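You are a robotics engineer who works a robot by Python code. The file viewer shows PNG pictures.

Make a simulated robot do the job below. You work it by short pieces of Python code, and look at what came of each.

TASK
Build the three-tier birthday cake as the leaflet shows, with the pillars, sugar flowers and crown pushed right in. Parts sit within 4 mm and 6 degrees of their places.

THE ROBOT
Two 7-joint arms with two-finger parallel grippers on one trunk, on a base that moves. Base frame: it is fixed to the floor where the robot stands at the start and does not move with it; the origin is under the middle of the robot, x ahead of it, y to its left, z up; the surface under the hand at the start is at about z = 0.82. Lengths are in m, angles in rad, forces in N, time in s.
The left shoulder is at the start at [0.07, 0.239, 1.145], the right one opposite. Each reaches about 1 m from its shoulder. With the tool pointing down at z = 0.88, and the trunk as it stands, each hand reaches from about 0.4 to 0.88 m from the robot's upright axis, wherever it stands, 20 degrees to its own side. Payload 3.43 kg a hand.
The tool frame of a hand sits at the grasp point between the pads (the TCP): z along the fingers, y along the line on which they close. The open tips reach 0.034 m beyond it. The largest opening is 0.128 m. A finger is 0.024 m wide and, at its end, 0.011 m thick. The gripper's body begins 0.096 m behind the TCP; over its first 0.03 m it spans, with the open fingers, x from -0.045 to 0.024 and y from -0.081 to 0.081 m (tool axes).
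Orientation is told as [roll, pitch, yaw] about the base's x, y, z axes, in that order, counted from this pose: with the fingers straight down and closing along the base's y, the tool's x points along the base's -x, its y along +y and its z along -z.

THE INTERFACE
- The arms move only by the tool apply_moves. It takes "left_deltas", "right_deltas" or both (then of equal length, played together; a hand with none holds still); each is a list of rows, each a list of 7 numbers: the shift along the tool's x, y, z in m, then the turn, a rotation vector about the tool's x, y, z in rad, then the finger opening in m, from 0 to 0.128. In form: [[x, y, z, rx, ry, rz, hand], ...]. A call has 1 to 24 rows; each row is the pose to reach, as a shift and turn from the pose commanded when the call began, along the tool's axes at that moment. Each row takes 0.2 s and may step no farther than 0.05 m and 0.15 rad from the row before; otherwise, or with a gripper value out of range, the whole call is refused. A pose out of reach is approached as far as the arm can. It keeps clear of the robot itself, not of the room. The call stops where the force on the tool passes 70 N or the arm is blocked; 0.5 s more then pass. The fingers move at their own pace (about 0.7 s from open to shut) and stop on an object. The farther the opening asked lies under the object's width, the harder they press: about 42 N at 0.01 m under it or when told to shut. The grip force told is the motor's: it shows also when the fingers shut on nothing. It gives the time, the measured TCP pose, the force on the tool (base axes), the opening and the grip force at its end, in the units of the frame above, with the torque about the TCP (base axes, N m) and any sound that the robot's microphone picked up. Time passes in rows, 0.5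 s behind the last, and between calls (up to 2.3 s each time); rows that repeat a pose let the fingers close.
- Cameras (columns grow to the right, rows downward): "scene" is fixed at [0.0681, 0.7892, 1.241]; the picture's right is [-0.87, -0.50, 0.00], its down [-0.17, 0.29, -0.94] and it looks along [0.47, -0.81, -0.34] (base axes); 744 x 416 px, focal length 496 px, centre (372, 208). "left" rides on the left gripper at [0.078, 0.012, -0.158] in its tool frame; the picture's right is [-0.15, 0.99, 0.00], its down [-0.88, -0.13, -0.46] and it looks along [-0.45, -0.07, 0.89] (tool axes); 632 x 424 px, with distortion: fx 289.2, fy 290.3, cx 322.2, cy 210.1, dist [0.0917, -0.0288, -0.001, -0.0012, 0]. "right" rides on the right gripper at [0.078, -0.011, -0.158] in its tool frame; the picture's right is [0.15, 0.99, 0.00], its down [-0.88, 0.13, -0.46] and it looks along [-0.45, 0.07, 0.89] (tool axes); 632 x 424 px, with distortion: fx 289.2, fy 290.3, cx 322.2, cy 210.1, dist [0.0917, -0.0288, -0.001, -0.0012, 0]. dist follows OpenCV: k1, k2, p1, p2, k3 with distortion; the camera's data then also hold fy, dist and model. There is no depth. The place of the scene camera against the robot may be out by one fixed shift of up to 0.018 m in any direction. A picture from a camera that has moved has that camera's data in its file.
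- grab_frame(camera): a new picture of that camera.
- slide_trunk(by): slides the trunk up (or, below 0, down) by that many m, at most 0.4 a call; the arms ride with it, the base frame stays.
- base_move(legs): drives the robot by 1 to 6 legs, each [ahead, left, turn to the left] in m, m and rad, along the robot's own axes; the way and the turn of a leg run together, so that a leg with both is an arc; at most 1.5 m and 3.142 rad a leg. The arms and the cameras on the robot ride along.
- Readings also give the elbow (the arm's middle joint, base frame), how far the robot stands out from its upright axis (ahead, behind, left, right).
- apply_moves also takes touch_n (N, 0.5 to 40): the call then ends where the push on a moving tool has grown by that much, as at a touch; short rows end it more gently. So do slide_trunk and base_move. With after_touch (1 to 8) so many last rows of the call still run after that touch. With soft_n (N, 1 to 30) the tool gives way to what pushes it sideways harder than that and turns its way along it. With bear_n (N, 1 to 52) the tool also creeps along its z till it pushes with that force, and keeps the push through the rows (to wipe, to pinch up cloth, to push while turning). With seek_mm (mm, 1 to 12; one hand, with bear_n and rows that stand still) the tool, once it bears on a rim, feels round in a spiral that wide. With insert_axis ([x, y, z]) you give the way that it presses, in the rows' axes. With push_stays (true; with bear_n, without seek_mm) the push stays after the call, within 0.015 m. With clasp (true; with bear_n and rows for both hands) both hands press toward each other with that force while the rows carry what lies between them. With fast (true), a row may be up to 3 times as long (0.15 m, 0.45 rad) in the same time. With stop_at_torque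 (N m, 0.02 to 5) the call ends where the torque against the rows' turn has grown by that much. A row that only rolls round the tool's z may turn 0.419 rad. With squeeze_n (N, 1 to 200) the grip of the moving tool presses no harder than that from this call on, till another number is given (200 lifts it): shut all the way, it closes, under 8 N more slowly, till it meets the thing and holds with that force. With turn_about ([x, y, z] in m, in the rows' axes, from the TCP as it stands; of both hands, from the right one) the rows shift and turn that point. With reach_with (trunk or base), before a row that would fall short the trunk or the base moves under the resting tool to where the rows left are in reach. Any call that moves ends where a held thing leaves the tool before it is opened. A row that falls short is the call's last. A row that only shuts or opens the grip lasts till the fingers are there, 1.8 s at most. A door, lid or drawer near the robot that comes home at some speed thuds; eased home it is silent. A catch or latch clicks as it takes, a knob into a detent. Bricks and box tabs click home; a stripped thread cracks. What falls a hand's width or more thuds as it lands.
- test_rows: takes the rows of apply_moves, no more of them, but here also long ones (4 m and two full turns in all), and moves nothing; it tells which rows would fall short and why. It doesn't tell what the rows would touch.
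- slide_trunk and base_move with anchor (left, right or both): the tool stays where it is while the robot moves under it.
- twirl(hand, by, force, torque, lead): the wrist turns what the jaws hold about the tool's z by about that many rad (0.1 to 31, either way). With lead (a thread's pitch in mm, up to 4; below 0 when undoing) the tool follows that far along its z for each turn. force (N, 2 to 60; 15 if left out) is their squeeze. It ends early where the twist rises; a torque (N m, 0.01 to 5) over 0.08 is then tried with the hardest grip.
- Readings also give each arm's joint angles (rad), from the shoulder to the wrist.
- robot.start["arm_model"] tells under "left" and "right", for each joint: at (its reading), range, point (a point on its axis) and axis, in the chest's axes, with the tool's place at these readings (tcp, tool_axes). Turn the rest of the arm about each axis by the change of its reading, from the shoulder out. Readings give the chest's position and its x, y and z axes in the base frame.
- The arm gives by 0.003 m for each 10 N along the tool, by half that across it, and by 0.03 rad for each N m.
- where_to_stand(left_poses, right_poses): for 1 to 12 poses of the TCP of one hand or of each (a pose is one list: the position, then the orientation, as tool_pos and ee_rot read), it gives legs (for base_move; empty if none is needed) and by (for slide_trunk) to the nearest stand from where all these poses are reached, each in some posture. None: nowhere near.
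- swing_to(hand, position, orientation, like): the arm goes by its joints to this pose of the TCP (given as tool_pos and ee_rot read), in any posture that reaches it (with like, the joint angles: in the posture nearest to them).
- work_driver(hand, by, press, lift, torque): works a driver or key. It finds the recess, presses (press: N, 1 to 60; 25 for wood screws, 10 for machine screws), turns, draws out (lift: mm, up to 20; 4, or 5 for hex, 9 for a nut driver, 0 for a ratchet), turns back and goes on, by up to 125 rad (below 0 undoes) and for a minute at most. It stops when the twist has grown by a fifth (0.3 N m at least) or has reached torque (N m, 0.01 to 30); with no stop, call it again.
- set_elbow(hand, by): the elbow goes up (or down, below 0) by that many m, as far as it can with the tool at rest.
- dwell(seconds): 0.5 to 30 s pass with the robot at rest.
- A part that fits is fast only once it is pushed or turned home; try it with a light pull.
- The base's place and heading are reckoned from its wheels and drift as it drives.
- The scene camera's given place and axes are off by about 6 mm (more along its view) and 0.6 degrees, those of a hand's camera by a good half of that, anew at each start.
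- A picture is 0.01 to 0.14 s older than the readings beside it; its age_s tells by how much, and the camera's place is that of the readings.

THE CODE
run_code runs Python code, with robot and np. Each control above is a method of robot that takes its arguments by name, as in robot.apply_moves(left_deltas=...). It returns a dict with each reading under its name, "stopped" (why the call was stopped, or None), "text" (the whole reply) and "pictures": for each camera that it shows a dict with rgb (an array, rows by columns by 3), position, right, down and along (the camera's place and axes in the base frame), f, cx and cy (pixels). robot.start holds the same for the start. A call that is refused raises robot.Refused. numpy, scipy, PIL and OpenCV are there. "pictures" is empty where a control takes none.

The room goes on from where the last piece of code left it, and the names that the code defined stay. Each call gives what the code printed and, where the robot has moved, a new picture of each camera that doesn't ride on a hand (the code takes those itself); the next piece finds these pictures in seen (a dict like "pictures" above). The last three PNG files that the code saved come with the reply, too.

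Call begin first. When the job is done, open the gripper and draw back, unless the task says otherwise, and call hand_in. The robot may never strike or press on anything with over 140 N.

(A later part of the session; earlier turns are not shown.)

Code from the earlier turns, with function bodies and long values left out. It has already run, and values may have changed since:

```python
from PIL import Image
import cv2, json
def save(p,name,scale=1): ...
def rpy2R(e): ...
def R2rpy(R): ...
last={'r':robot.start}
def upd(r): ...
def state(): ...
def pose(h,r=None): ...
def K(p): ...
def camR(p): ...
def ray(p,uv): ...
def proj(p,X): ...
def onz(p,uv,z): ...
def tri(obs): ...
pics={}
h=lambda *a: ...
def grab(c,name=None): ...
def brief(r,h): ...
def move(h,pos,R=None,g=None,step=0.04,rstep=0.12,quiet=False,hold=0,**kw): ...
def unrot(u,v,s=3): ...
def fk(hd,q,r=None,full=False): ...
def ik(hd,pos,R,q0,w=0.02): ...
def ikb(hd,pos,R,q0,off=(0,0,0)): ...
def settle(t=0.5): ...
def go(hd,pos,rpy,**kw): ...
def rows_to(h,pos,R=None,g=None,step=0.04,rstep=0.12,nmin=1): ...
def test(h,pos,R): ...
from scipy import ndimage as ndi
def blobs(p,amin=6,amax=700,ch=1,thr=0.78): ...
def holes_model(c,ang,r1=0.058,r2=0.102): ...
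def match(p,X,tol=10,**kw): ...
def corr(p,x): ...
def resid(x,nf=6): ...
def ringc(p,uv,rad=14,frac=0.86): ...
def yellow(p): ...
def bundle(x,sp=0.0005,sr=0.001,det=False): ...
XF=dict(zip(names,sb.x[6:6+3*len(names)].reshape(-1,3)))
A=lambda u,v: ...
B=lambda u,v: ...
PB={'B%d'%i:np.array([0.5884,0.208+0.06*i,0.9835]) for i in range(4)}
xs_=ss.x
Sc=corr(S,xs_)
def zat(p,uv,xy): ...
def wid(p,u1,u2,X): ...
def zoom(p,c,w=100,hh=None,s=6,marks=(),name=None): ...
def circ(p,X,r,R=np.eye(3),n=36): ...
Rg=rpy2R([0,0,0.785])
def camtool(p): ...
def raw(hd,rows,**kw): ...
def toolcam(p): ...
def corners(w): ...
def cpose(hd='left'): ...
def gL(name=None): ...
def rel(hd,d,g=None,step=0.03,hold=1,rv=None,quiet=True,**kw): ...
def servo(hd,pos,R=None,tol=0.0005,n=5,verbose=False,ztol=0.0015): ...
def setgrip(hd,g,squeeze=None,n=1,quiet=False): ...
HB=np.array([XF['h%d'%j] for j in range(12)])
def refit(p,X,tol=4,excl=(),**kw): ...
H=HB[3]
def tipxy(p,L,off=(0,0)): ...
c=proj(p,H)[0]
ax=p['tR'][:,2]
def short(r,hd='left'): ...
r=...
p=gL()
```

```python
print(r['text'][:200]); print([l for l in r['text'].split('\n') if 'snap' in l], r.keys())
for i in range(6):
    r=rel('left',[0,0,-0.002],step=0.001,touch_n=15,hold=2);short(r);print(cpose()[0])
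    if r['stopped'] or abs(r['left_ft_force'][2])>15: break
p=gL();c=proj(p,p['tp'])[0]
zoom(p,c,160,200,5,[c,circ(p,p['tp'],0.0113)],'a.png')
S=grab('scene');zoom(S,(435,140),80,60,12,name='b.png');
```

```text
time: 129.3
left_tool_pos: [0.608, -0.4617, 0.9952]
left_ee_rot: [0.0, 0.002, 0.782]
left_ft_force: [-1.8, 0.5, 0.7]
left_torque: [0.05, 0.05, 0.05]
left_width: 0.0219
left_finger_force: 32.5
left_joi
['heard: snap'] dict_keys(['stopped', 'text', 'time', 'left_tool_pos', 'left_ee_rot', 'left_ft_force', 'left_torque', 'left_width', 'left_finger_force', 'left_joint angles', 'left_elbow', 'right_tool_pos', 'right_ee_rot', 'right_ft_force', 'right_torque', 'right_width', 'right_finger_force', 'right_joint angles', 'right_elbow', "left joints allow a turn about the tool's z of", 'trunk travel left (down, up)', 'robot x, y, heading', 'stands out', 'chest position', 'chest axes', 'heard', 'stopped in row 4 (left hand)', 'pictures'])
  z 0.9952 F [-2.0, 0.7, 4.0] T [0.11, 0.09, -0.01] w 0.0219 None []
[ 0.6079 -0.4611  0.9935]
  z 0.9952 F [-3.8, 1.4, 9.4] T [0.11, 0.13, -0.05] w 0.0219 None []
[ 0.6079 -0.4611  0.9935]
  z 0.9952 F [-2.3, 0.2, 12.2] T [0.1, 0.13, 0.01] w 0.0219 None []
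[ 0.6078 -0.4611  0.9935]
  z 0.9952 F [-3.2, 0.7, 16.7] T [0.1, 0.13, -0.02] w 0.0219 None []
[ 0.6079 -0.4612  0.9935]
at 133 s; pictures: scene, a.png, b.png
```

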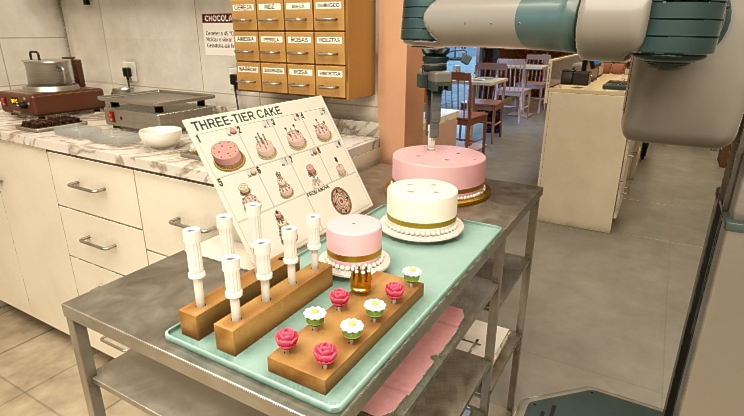

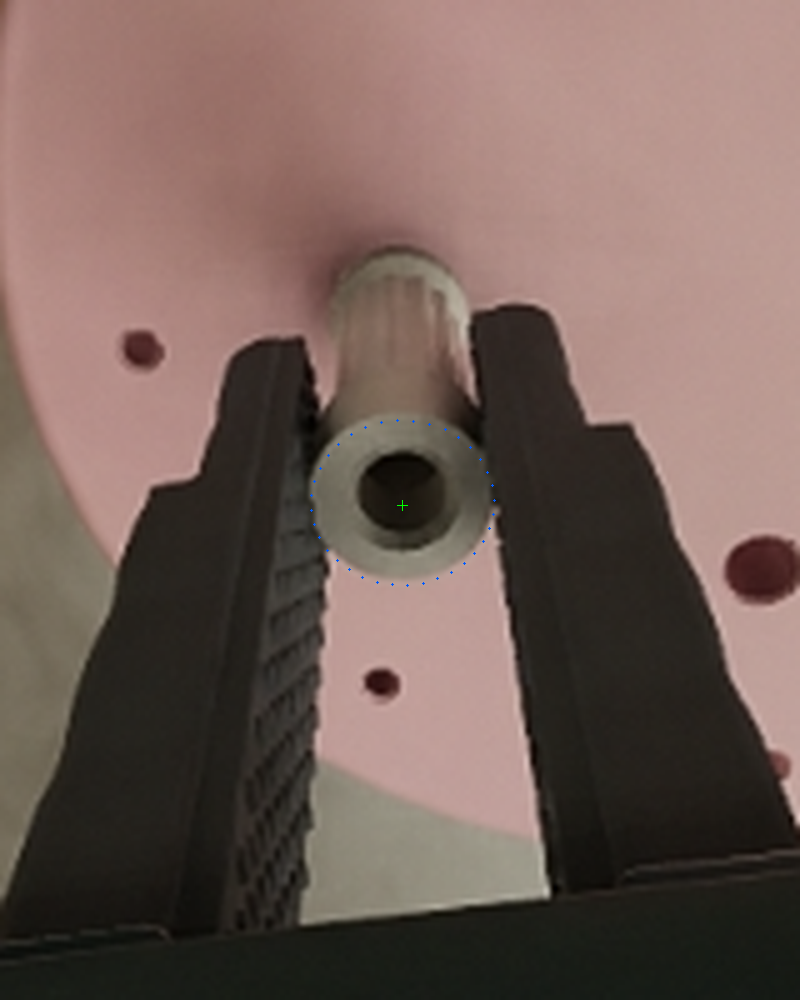

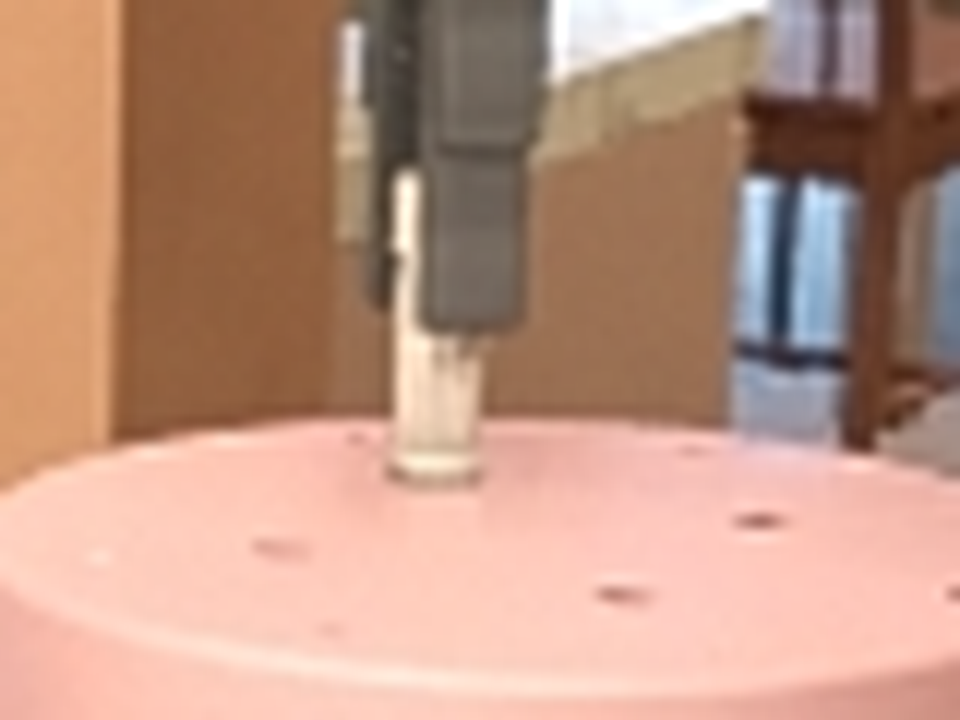

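```python
r=rel('left',[0,0,0.007],step=0.002,hold=2);short(r);print(cpose()[0])
for i in range(3):
    r=rel('left',[0,0,0.0015],step=0.001,hold=2);short(r);print(cpose()[0])
    if r['left_ft_force'][2]<-3: break
r=rel('left',[0,0,-0.0015*(i+1)],step=0.001,hold=2);short(r)
setgrip('left',0.05)
r=rel('left',[0,0,0.07],step=0.02);short(r)
p=gL('p1');top=np.array([H[0],H[1],0.9935]);c=proj(p,top)[0]
zoom(p,c,160,160,6,[c,circ(p,top,0.0113),circ(p,H+[0,0,0.003],0.0118)],'a.png');
```

```text
z 0.9952 F [-2.6, 0.6, 2.3] T [-0.02, 0.08, 0.02] w 0.0219 None []
[ 0.6079 -0.4612  0.9935]
  z 0.9952 F [-3.5, 1.6, -2.0] T [-0.03, -0.01, 0.05] w 0.0219 None []
[ 0.6079 -0.4612  0.9935]
  z 0.9952 F [-2.3, -0.4, -4.2] T [-0.03, -0.02, 0.03] w 0.0219 None []
[ 0.608  -0.4612  0.9935]
  z 0.9952 F [-4.9, 2.5, 2.8] T [0.07, 0.12, 0.03] w 0.0219 None []
left t 138.6 pos [ 0.6086 -0.4625  0.9926] rpy [0.    0.002 0.782] F [1.0, -0.4, -0.6] T [0.03, 0.01, 0.03] w 0.0497 gf 0.1 stop None
  z 1.0621 F [-1.5, 0.2, 0.1] T [0.0, 0.01, 0.0] w 0.0497 None []
at 140 s; pictures: scene, a.png
```

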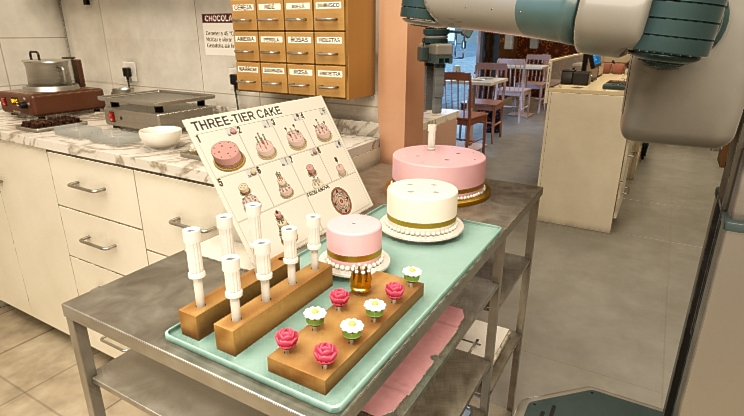

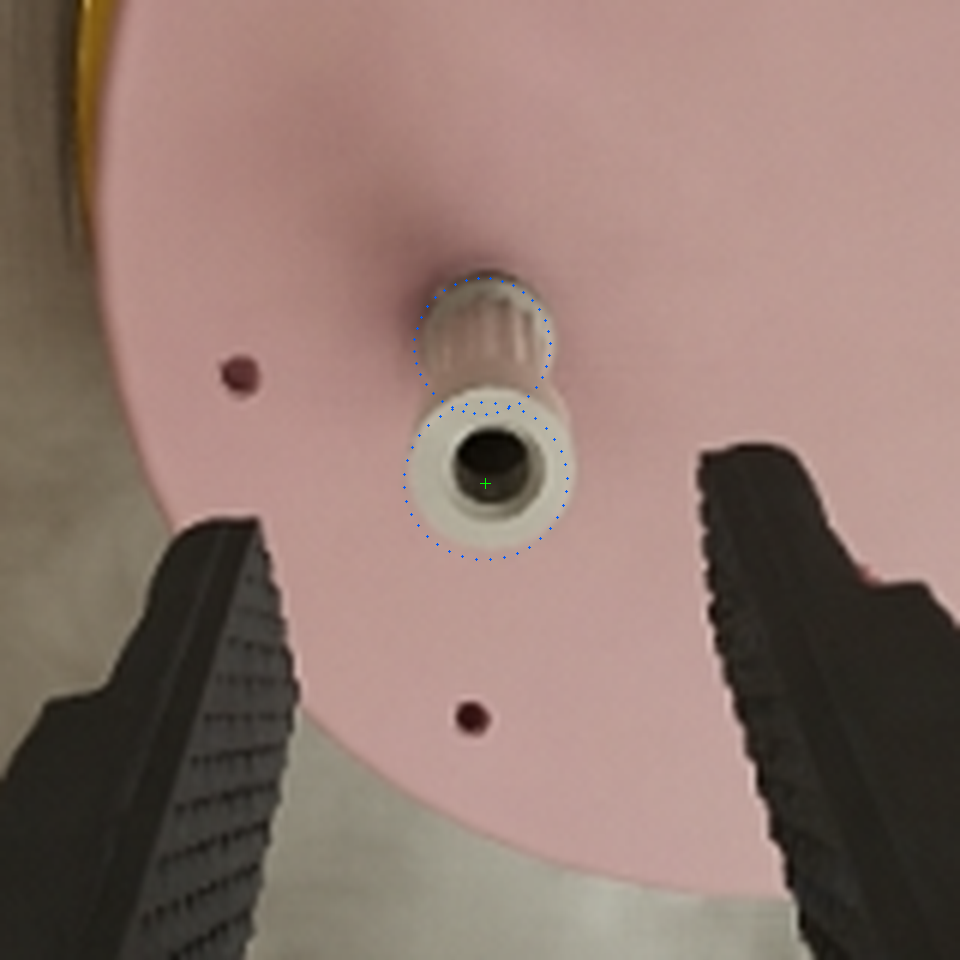

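```python
def pick_pillar(T,Rg,zs,lift=0.07):
    go('left',[T[0],T[1],max(zs,T[2]+0.07)],Rg,g=0.046,quiet=True)
    go('left',T+[0,0,0.055],Rg,quiet=True,hold=2)
    p=gL();u,a=ringc(p,proj(p,T)[0],18);d=onz(p,u,T[2]-0.001)[0]-T;d[2]=0
    print(' seen offset',d*1000,a)
    if np.linalg.norm(d)>0.003 or not 150<a<400: d=np.zeros(3);print(' (ignored)')
    T2=T+d
    print(' hover',servo('left',T2+[0,0,0.055],Rg,tol=0.0008,n=3))
    r=rel('left',[0,0,-0.055],step=0.015,touch_n=6)
    assert not r['stopped'],r['stopped']
    print(' low',servo('left',T2,None,tol=0.0008,n=3))
    setgrip('left',0.0,35,quiet=True);r=settle();short(r)
    assert 0.019<r['left_width']<0.025
    r=rel('left',[0,0,lift],step=0.01,touch_n=8);short(r)
    assert not r['stopped']
    settle()
def look_held(L,rtip=0.006,name='a.png',rtop=0.0113):
    p=gL();c=proj(p,p['tp'])[0];ax=p['tR'][:,2]
    return zoom(p,c-[0,20],120,140,6,[c,circ(p,p['tp'],rtop),circ(p,p['tp']+ax*L,rtip)],name)
def aim(H,XS,j,L,gap,off=(0,0),tol=0.0006,n=6,excl=(),**kw):
    for i in range(n+1):
        p=gL();d,sd,k=refit(p,XS,excl=(j,)+tuple(excl),**kw)
        e=H+d+[0,0,gap]-tipxy(p,L,off)
        print('  aim err',-e*1000,'shift',d*1000,k)
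        if (np.linalg.norm(e[:2])<tol and abs(e[2])<0.002) or i==n: break
        r=rel('left',e*(1 if np.linalg.norm(e)>0.002 else 0.7),hold=2)
    return p,d
def push_home(depth,zend,f=8,step=0.004,press=10):
    r=rel('left',[0,0,-depth],step=step,touch_n=f,hold=1);short(r);print('  at',cpose()[0],'expect z',zend)
    return r
def pull_test(fmax=3):
    for i in range(6):
        r=rel('left',[0,0,0.0015],step=0.001,hold=3);z=cpose()[0][2];print('  pull z %.4f'%z,r['left_ft_force'])
        if r['left_ft_force'][2]<-fmax: break
    r=rel('left',[0,0,-0.003],step=0.001,hold=2);short(r)
go('left',[0.56,-0.1,1.13],Rg,quiet=True)
pick_pillar(PB['B1'],Rg,1.08)
look_held(0.152);
```

```text
seen offset [ 1.0975 -1.2221  0.    ] 280.3333333333333
 hover (array([-0.2783, -0.5257,  0.6484]), array([-0.0021,  0.0004,  0.0029]))
 low (array([-2.2906,  0.5033,  0.9916]), array([0., 0., 0.]))
  z 0.9840 F [-0.3, 0.2, -0.3] T [0.0, 0.0, 0.01] w 0.0218 None []
  z 1.0547 F [0.5, 0.4, -0.9] T [0.0, 0.01, 0.0] w 0.0218 None []
at 159 s; pictures: scene, a.png
```

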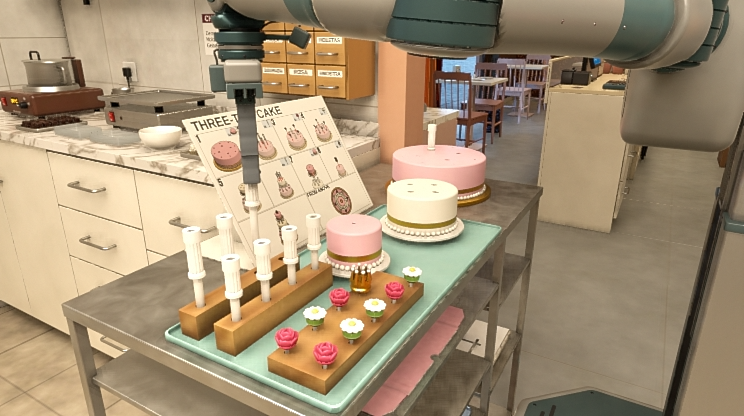

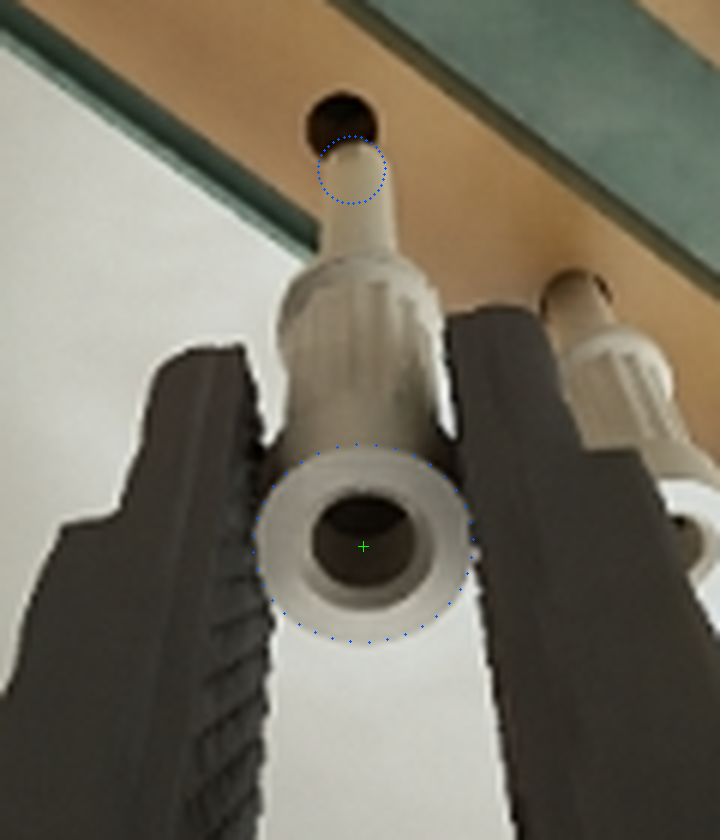

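```python
def place_pillar(j,XS,L,body,Rg,zs,off=(0,0),excl=(),via=(0.56,-0.1),**kw):
    H=XS[j]
    p0=pose('left')[0]
    if p0[2]<zs-0.005: rel('left',[0,0,zs-p0[2]])
    if via is not None: go('left',[via[0],via[1],zs],Rg,quiet=True)
    go('left',[H[0],H[1],zs],Rg,quiet=True)
    go('left',H+[0,0,L+0.015],Rg,quiet=True,hold=2)
    aim(H,XS,j,L,0.010,off,excl=excl,**kw)
    r=rel('left',[0,0,-0.028],step=0.004,touch_n=4);short(r)
    z=cpose()[0][2]
    if r['stopped']: print('blocked at tip z',z-L-H[2]);return False
    zend=H[2]+body+0.003
    r=rel('left',[0,0,zend+0.010-z],step=0.008,touch_n=8);short(r)
    if r['stopped']: return False
    r=push_home(0.018,zend,f=10,step=0.002)
    return r
r=place_pillar(0,HB,0.155,0.07,Rg,1.18,off=(-0.0004,0.0009),excl=(3,))
```

```text
aim err [ 1.3148 -1.6355  4.1209] shift [-0.6236  0.6652  0.    ] 6
  aim err [-0.0757  1.0438 -0.9417] shift [-1.3179 -1.6755  0.    ] 6
  aim err [ 0.4306 -0.4182  1.7883] shift [-1.0115  1.0121  0.    ] 6
  aim err [-0.2066 -0.2065  0.9258] shift [-0.9959  0.6204  0.    ] 6
  z 1.0574 F [-0.9, -0.8, 0.8] T [-0.15, 0.14, -0.01] w 0.0218 None []
  z 1.0035 F [-0.1, -2.8, 1.7] T [-0.07, -0.03, 0.02] w 0.0218 None []
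  z 0.9941 F [-2.9, -3.9, 0.0] T [-0.02, -0.06, -0.02] w 0.0218 stopped in row 9 (left hand): the force on the tool changed by as much as was asked; the commanded pose now lies on the row's line, as far along as the tool got ['heard: snap']
  at [ 0.608  -0.3797  0.9955] expect z 0.993
at 177 s; pictures: scene
```

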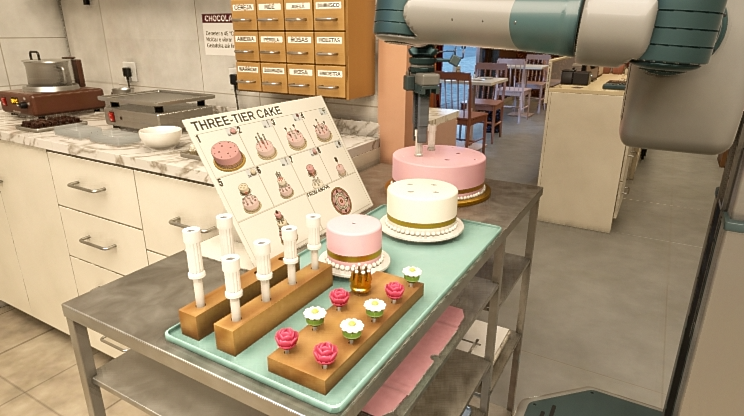

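```python
def seat_and_release(g=0.046,fp=12,fpull=3,up=0.08):
    tot=0
    for i in range(6):
        r=rel('left',[0,0,-0.0025],step=0.00125,hold=3);tot+=0.0025
        print('  press z %.4f'%cpose()[0][2],r['left_ft_force'],r.get('heard'))
        if r['left_ft_force'][2]>fp: break
    r=rel('left',[0,0,tot],step=0.002,hold=2)
    for i in range(4):
        r=rel('left',[0,0,0.0015],step=0.0015,hold=3);print('  pull z %.4f'%cpose()[0][2],r['left_ft_force'],r.get('heard'))
        if r['left_ft_force'][2]<-fpull: break
    ok=r['left_ft_force'][2]<-fpull
    r=rel('left',[0,0,-0.001*(i+1)],step=0.0015,hold=2);short(r)
    if ok:
        setgrip('left',g,quiet=True);r=rel('left',[0,0,up],step=0.02);short(r)
    return ok
ok=seat_and_release();print(ok)
if ok:
    go('left',[0.56,-0.1,1.12],Rg,quiet=True)
    pick_pillar(PB['B2'],Rg,1.08)
    look_held(0.152)
```

```text
press z 0.9956 [0.4, -5.8, 7.3] None
  press z 0.9943 [-2.2, -4.5, 11.8] None
  press z 0.9944 [-3.0, -4.8, 15.4] None
  pull z 0.9944 [-2.3, -7.5, -1.9] None
  pull z 0.9962 [-0.3, -5.0, -2.2] pop
  pull z 0.9962 [-1.6, -4.1, -3.1] None
  z 0.9980 F [-0.8, -3.1, 2.6] T [-0.11, 0.04, -0.01] w 0.0218 None []
  z 1.0764 F [-0.8, -1.1, 0.9] T [-0.02, -0.03, 0.01] w 0.0461 None []
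True
 seen offset [-4.8744 -1.4869  0.    ] 812.375
 (ignored)
 hover (array([ 0.388 ,  1.8297, -0.1622]), array([-0.0035,  0.0008,  0.0051]))
 low (array([ 1.0404, -0.9141, -0.5922]), array([0., 0., 0.]))
  z 0.9833 F [0.3, 1.0, 0.5] T [0.04, 0.02, -0.04] w 0.0217 None []
  z 1.0534 F [0.4, 0.4, 0.0] T [0.02, -0.01, 0.03] w 0.0217 None []
at 207 s; pictures: scene, a.png
```

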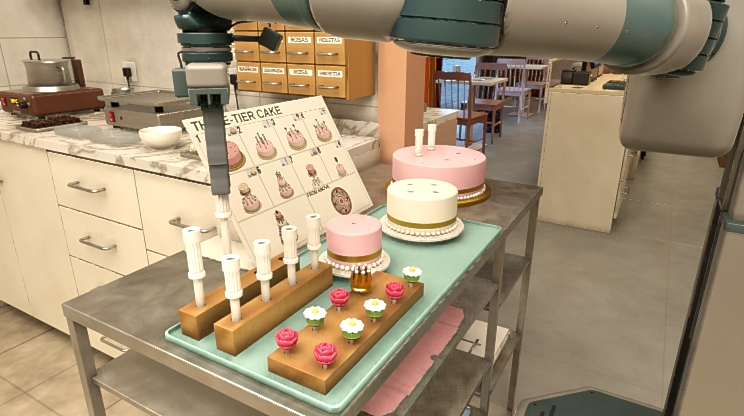

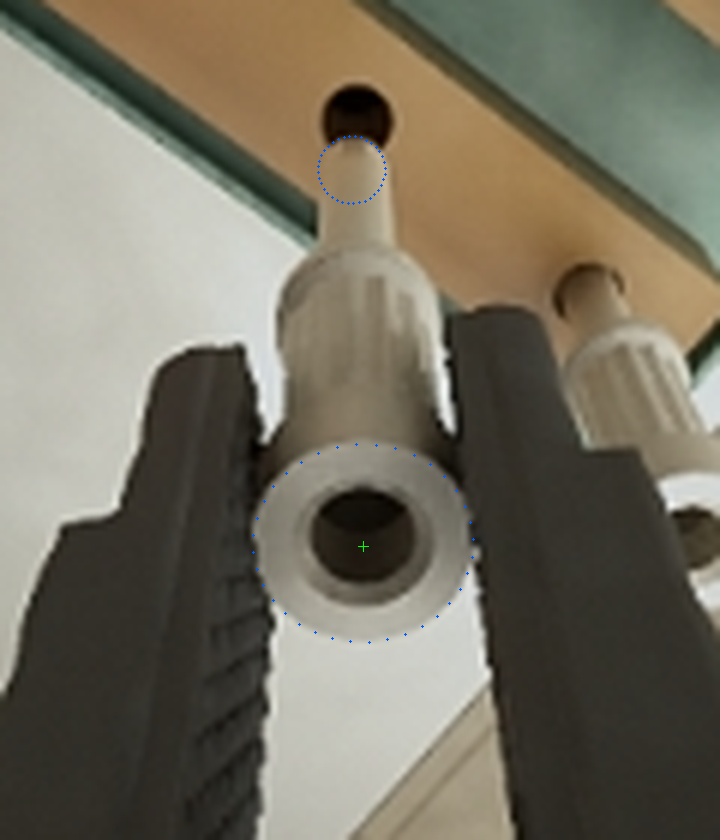

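```python
def seat_and_release(g=0.046,fp=10,up=0.08,rel_only=False):
    tot=0;heard=[]
    for i in range(6):
        r=rel('left',[0,0,-0.002],step=0.001,hold=3);tot+=0.002
        print('  press z %.4f'%cpose()[0][2],r['left_ft_force'],r.get('heard'))
        if r['left_ft_force'][2]>fp: break
    r=rel('left',[0,0,max(0,(r['left_ft_force'][2]-5))*0.0003],step=0.002,hold=2);short(r)
    r=setgrip('left',g,quiet=True);short(r)
    r=rel('left',[0,0,up],step=0.02);short(r)
r=place_pillar(2,HB,0.155,0.07,Rg,1.19,off=(0,0.0006),excl=(3,0))
if r and r.get('heard'): seat_and_release()
```

```text
aim err [0.4045 1.3254 5.1752] shift [0.387  0.6392 0.    ] 7
  aim err [-0.0783  0.5548  1.0475] shift [0.4378 1.6022 0.    ] 7
  z 1.0578 F [0.0, -0.9, 0.1] T [-0.15, 0.07, 0.02] w 0.0217 None []
  z 1.0028 F [0.5, -2.4, 0.2] T [-0.11, 0.03, -0.02] w 0.0217 None []
  z 0.9940 F [-0.5, -3.0, 0.7] T [-0.04, 0.01, -0.01] w 0.0217 stopped in row 9 (left hand): the force on the tool changed by as much as was asked; the commanded pose now lies on the row's line, as far along as the tool got ['heard: snap']
  at [ 0.5247 -0.4618  0.9945] expect z 0.993
  press z 0.9945 [-0.8, -1.4, 5.1] None
  press z 0.9945 [-0.1, -2.0, 9.9] None
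  press z 0.9945 [-0.2, -1.6, 13.1] None
  z 0.9940 F [-0.5, -1.9, 9.3] T [-0.02, 0.07, -0.03] w 0.0217 None []
  z 0.9941 F [0.1, 0.4, 0.1] T [-0.01, 0.0, 0.01] w 0.0455 None []
  z 1.0706 F [0.0, 0.3, -0.3] T [0.03, 0.0, 0.01] w 0.0455 None []
at 232 s; pictures: scene
```

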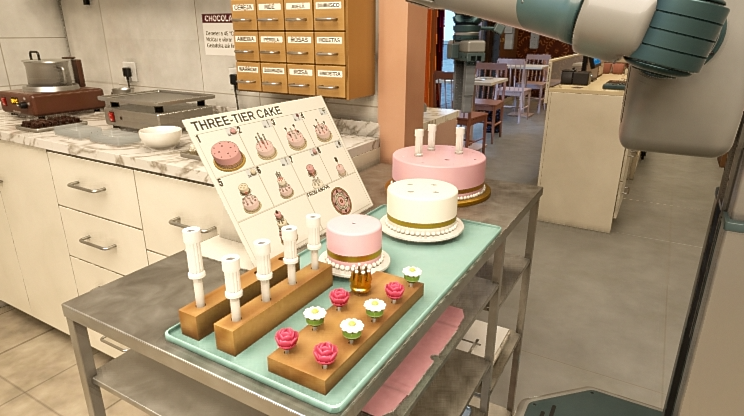

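```python
H=HB[0]
go('left',H+[0,0,0.135],Rg,g=0.0,quiet=True,hold=3)
p=gL();top=H+[0,0,0.07];c=proj(p,top)[0]
print(servo('left',H+[0,0,0.120],Rg,tol=0.001,n=3))
r=rel('left',[0,0,-0.022],step=0.002,touch_n=3);short(r);print(cpose()[0])
for i in range(7):
    r=rel('left',[0,0,-0.002],step=0.001,hold=3)
    print('  press z %.4f'%cpose()[0][2],r['left_ft_force'],r.get('heard'))
    if r['left_ft_force'][2]>15: break
r=rel('left',[0,0,0.05],step=0.02);short(r)
```

```text
(array([1.0146, 0.0812, 0.8864]), array([-0.0004, -0.0009, -0.0057]))
  z 1.0260 F [-1.3, 0.0, 1.0] T [-0.01, 0.04, 0.01] w 0.0 stopped in row 11 (left hand): the force on the tool changed by as much as was asked; the commanded pose now lies on the row's line, as far along as the tool got ['heard: snap']
[ 0.6078 -0.3772  1.0263]
  press z 1.0265 [1.0, 1.1, 3.1] None
  press z 1.0265 [0.9, -0.3, 8.0] None
  press z 1.0265 [-0.7, 0.7, 15.0] None
  press z 1.0271 [-0.3, 0.3, 18.5] None
  z 1.0661 F [0.7, -0.1, -0.4] T [0.01, 0.01, -0.02] w 0.0 None []
at 244 s; pictures: scene
```

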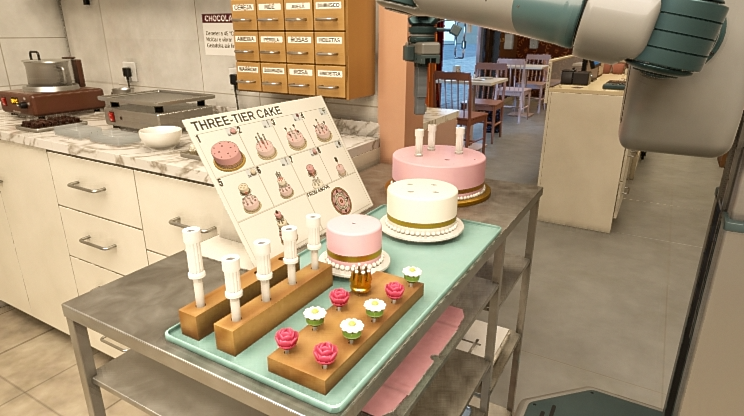

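```python
go('left',[0.56,-0.1,1.12],Rg,g=0.046,quiet=True)
pick_pillar(PB['B3'],Rg,1.08)
look_held(0.152);
```

```text
seen offset [-0.1116 -1.318   0.    ] 274.44444444444446
 hover (array([0.7885, 0.9896, 0.8358]), array([-0.0027,  0.0014,  0.0008]))
 low (array([ 1.4575, -0.0984, -1.9234]), array([0., 0., 0.]))
  z 0.9821 F [-0.5, 0.1, 1.0] T [0.01, 0.05, 0.0] w 0.022 None []
  z 1.0518 F [0.7, -0.1, -0.1] T [0.02, 0.01, -0.03] w 0.022 None []
at 264 s; pictures: scene, a.png
```

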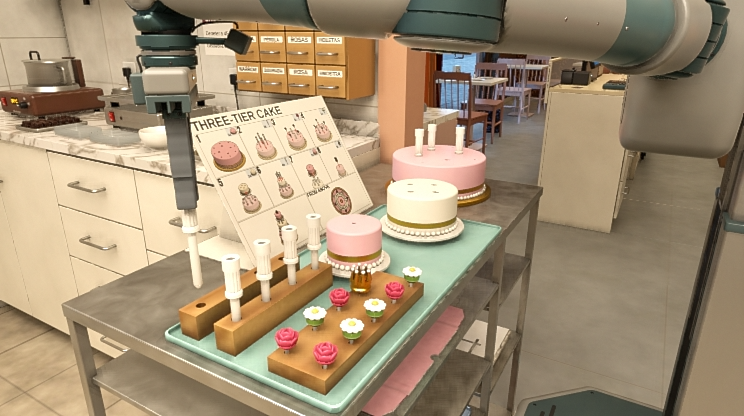

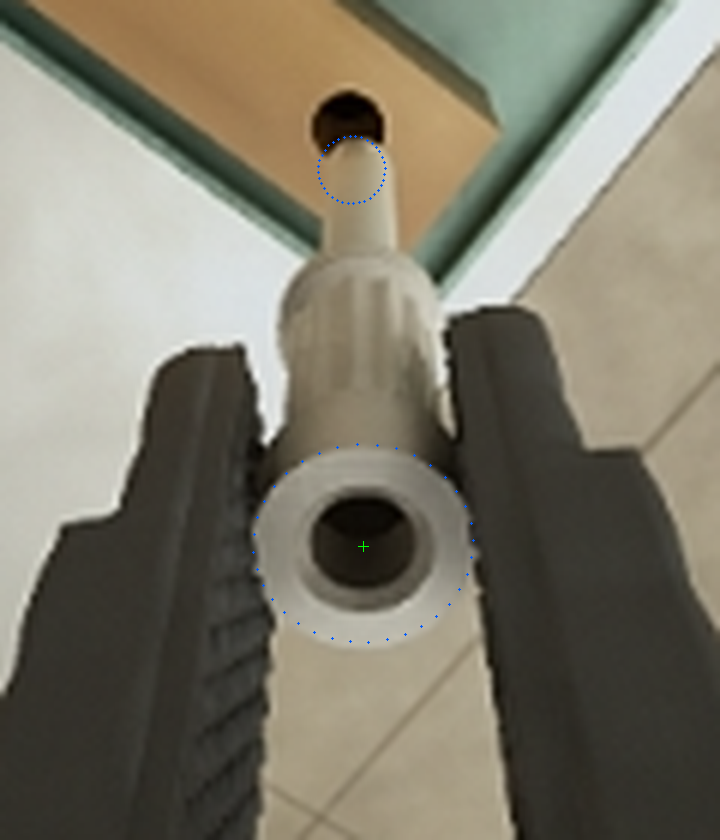

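```python
r=place_pillar(1,HB,0.153,0.07,Rg,1.19,off=(0,0.0011),excl=(3,0,2))
if r and r.get('heard'): 
    seat_and_release(up=0.11)
    p=gL('4p');save(p,'a.png',2)
```

```text
aim err [-0.3671 -0.5015  4.7021] shift [-0.0901  1.2299  0.    ] 6
  aim err [-0.0764 -0.4937  0.9216] shift [0.1394 0.1253 0.    ] 6
  z 1.0549 F [-0.4, -0.5, 0.0] T [-0.05, 0.05, -0.01] w 0.022 None []
  z 1.0010 F [0.2, -2.4, 1.2] T [-0.15, 0.0, -0.02] w 0.022 None []
  z 0.9933 F [-0.5, -3.1, 1.3] T [-0.02, 0.02, -0.01] w 0.022 stopped in row 8 (left hand): the force on the tool changed by as much as was asked; the commanded pose now lies on the row's line, as far along as the tool got ['heard: snap']
  at [ 0.5249 -0.3792  0.9934] expect z 0.993
  press z 0.9935 [-1.3, -5.9, 4.7] None
  press z 0.9934 [-2.7, -2.8, 10.1] None
  z 0.9933 F [-4.1, -3.7, 4.2] T [0.03, 0.03, -0.03] w 0.022 None []
  z 0.9935 F [0.0, 0.6, 0.1] T [0.0, -0.02, -0.03] w 0.0459 None []
  z 1.1000 F [0.8, 0.6, -0.4] T [0.0, -0.03, -0.01] w 0.0459 None []
at 287 s; pictures: scene, a.png
```

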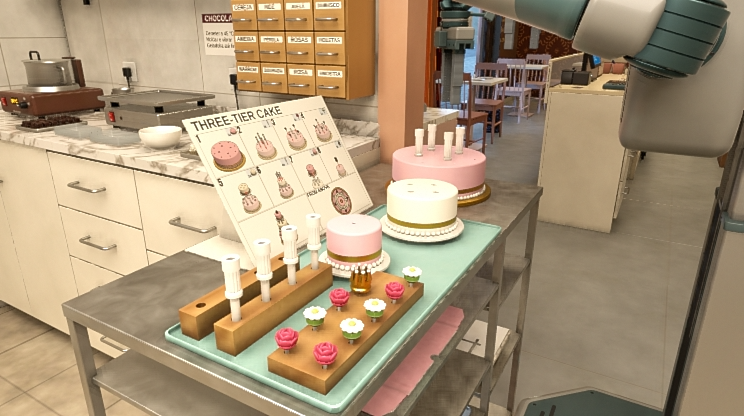

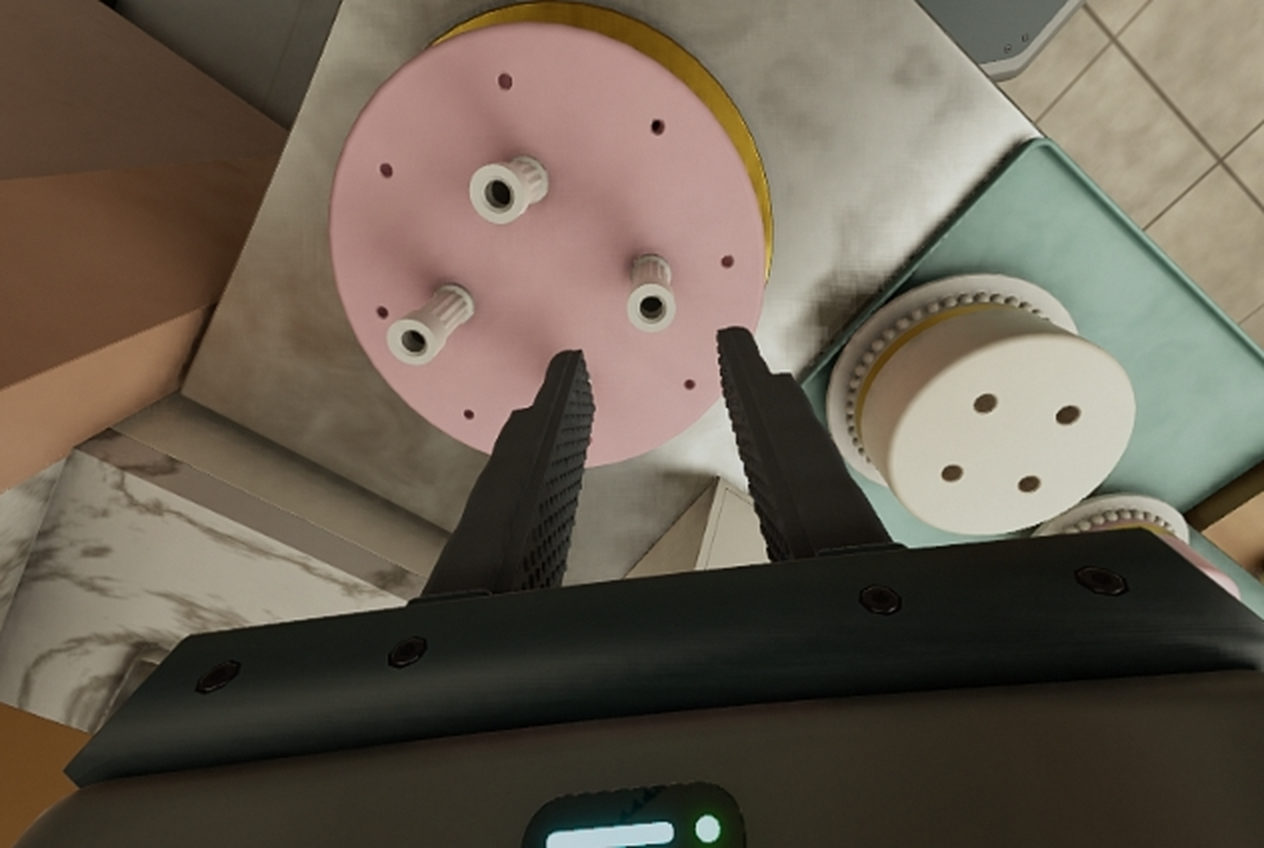

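```python
CB=np.array([0.5675,-0.4197,0.923]);HB=holes_model(CB,0.003)
print(refit(pics['4p'],HB,excl=(0,1,2,3)))
def redc(p,X,rad=0.022):
    uv=circ(p,X,rad);c=proj(p,X)[0];rr=np.linalg.norm(uv-c,axis=1).max()
    im=p['rgb'].astype(int);m=(im[:,:,0]>1.9*im[:,:,1])&(im[:,:,2]>0.75*im[:,:,1])&(im[:,:,0]>40)
    yy,xx=np.mgrid[:m.shape[0],:m.shape[1]];m&=(xx-c[0])**2+(yy-c[1])**2<rr**2
    m=ndi.binary_fill_holes(ndi.binary_closing(m,iterations=2))
    ys,xs=np.nonzero(m);return np.array([xs.mean(),ys.mean()]),len(xs)
ROS=[np.array(x) for x in [(0.4262,0.271,0.872),(0.3664,0.2116,0.872),(0.4260,0.391,0.872),(0.366,0.3917,0.872)]]
T=ROS[0]
go('left',[0.50,-0.1,1.10],Rg,g=0.048,quiet=True)
go('left',[T[0],T[1],1.04],Rg,quiet=True)
go('left',[T[0],T[1],0.94],Rg,quiet=True,hold=2)
p=gL('rh');u,a=redc(p,T);print(u,a,(onz(p,u,T[2])[0]-T)*1000)
zoom(p,proj(p,T)[0],200,160,6,[u,circ(p,T,0.015)],'a.png')
b=yellow(p)
for k in ('D0','D1','D2','D3'):
    d=np.linalg.norm(b[:,:2]-proj(p,XF[k]),axis=1)
    if d.min()<5: print(k,(onz(p,b[d.argmin(),:2],XF[k][2])[0]-XF[k])*1000)
```

```text
(array([-0.0006, -0.0005,  0.    ]), array([0.0002, 0.0001, 0.    ]), 7)
[329.0796 168.7282] 942 [ 0.9957 -0.4127  0.    ]
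D1 [1.1456 0.1438 0.    ]
D2 [ 1.2771 -0.0909  0.    ]
at 294 s; pictures: scene, a.png
```

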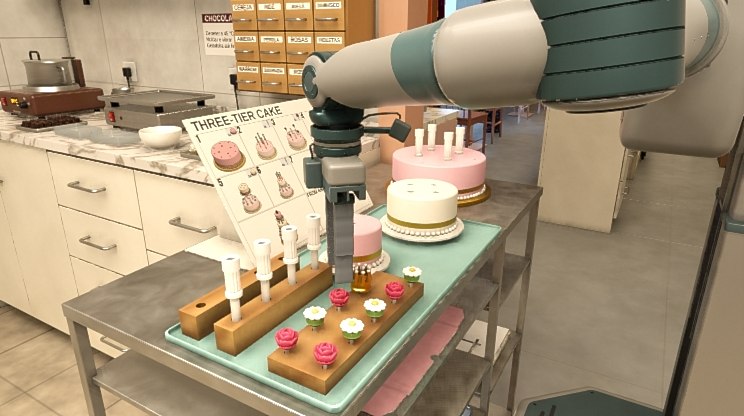

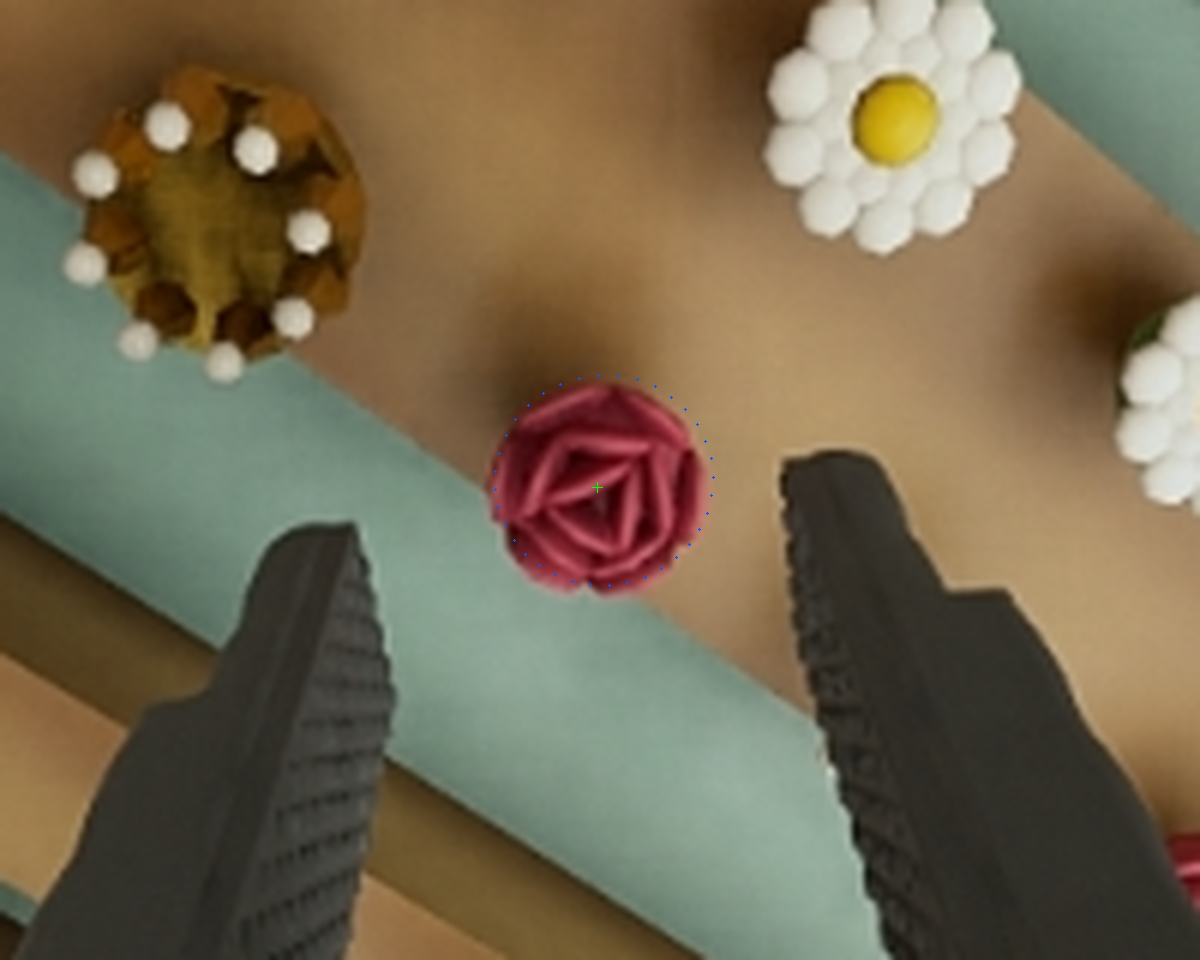

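```python
def vcenter(fn,T,zt,tol=0.0006,n=5):
    for i in range(n+1):
        p=gL();u,a=fn(p,T);X=onz(p,u,T[2])[0]
        tip=p['tp']+p['tR'][:,2]*(p['tp'][2]-T[2])
        e=np.r_[X[:2]-tip[:2],zt-p['tp'][2]]
        print('  centre err (tool)',p['tR'].T@e*1000,a)
        assert np.linalg.norm(e[:2])<0.006
        if (np.linalg.norm(e[:2])<tol and abs(e[2])<0.0015) or i==n: break
        rel('left',e*(1 if np.linalg.norm(e)>0.002 else 0.7),hold=2)
    return p
def pick_flower(T,fn,Rg,zg=0.899,sq=12,g=0.048,travel=True):
    if travel:
        go('left',[0.50,-0.1,1.08],Rg,g=g,quiet=True)
        go('left',[T[0],T[1],1.03],Rg,quiet=True)
        go('left',[T[0],T[1],0.945],Rg,quiet=True,hold=2)
    vcenter(fn,T,0.94,tol=0.0012,n=2)
    r=rel('left',[0,0,zg-cpose()[0][2]],step=0.012,touch_n=4);assert not r['stopped'],r['stopped']
    p=vcenter(fn,T,zg);c=proj(p,tipxy(p,0.027))[0]
    z0=zoom(p,c,110,110,6,[c])
    setgrip('left',0.0,sq,quiet=True);r=settle();short(r);print(' gf',r['left_finger_force'])
    r=rel('left',[0,0,0.045],step=0.008,touch_n=5);short(r);assert not r['stopped']
    settle();p=gL()
    z1=zoom(p,c,110,110,6,[c,circ(p,tipxy(p,0.07),0.0025)])
    S=corr(grab('scene'),xs_);cs=proj(S,tipxy(p,0.045))[0]
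    z2=zoom(S,cs,55,55,12,[proj(S,[tipxy(p,l) for l in np.linspace(0.02,0.08,13)])])
    Image.fromarray(np.hstack([z0,z1,z2])).save('a.png')
    return p
p=pick_flower(T,redc,Rg,travel=False)
```

```text
centre err (tool) [-0.5397  2.6094  0.7537] 940
  centre err (tool) [-0.8033 -0.0133 -0.2196] 940
  centre err (tool) [-0.1664 -2.1856 -0.8316] 1306
  centre err (tool) [ 0.0257 -0.4849  0.7925] 1294
  z 0.9001 F [0.3, 1.0, -0.5] T [0.0, -0.02, 0.01] w 0.0284 None []
 gf 11.9
  z 0.9441 F [-0.1, -0.2, 0.6] T [0.05, 0.01, -0.01] w 0.0284 None []
at 303 s; pictures: scene, a.png
```

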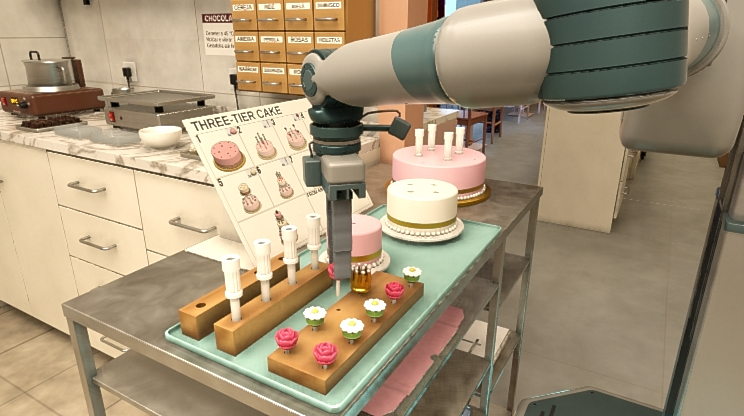

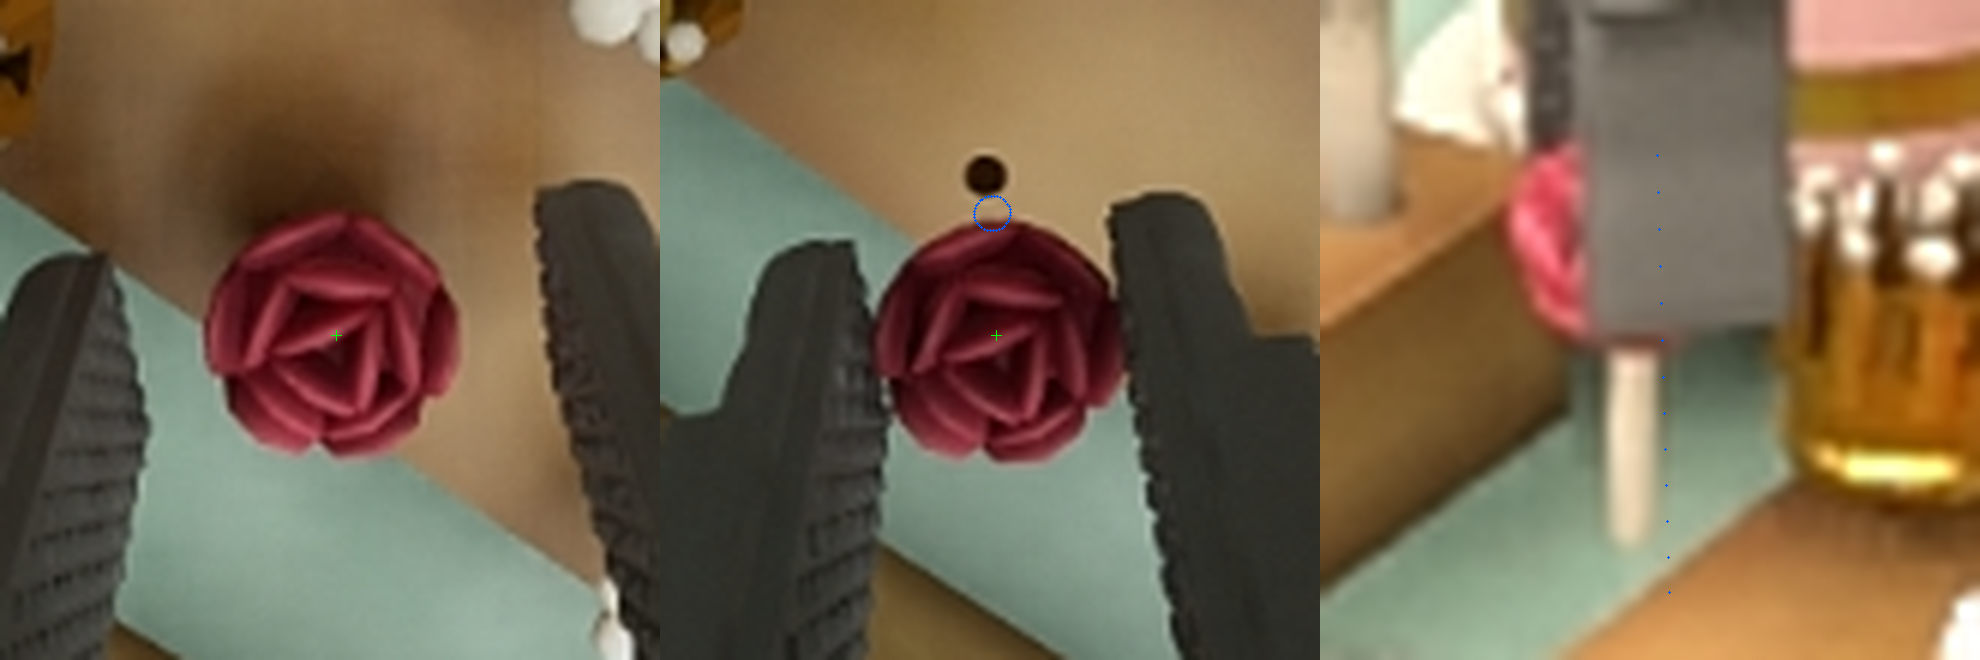

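```python
def gS(n=3):
    ps=[robot.grab_frame(camera='scene')['pictures']['scene'] for i in range(n)]
    p=dict(ps[0]);p['rgb']=np.mean([q['rgb'].astype(float) for q in ps],0).astype(np.uint8)
    return corr(p,xs_)
def sideview(p,S,Ls=(-0.01,0.085),half=0.04,res=0.0002):
    "resample the scene picture on the plane through the tool's axis that faces the camera"
    ax=p['tR'][:,2];v=tipxy(p,0.04)-S['position'];v-=ax*(v@ax);v/=np.linalg.norm(v)
    e=np.cross(ax,v)
    ls=np.arange(Ls[0],Ls[1],res);ss=np.arange(-half,half+res/2,res)
    X=p['tp']+ls[:,None,None]*ax+ss[None,:,None]*e
    uv=proj(S,X.reshape(-1,3)).reshape(len(ls),len(ss),2).astype(np.float32)
    im=cv2.remap(S['rgb'],uv[...,0],uv[...,1],cv2.INTER_CUBIC)
    return im,ls,ss,p['tR'].T@e
print(onz(Sc,[(450,262)],0.93))
ST=np.array([0.315,0.17,0.985])
rel('left',[0,0,0.04])
ims=[];svs=[]
for yaw in (0.35,1.9):
    go('left',ST,(0,0,yaw),quiet=True,hold=2);settle()
    p=gL();S=gS();sv=sideview(p,S);svs.append(sv);print(sv[3])
    im=sv[0].copy();im[::6,200]=(0,0,255);ims.append(im)
    c=proj(p,tipxy(p,0.035))[0];ims.append(cv2.resize(zoom(p,c,80,95,5,[circ(p,tipxy(p,0.072),0.0025)]),(400,im.shape[0])))
Image.fromarray(np.hstack(ims)).save('a.png')
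```

```text
[[0.2858 0.1973 0.93  ]]
[ 0.9997 -0.0264 -0.    ]
[0.0557 0.9984 0.    ]
at 309 s; pictures: scene, a.png
```

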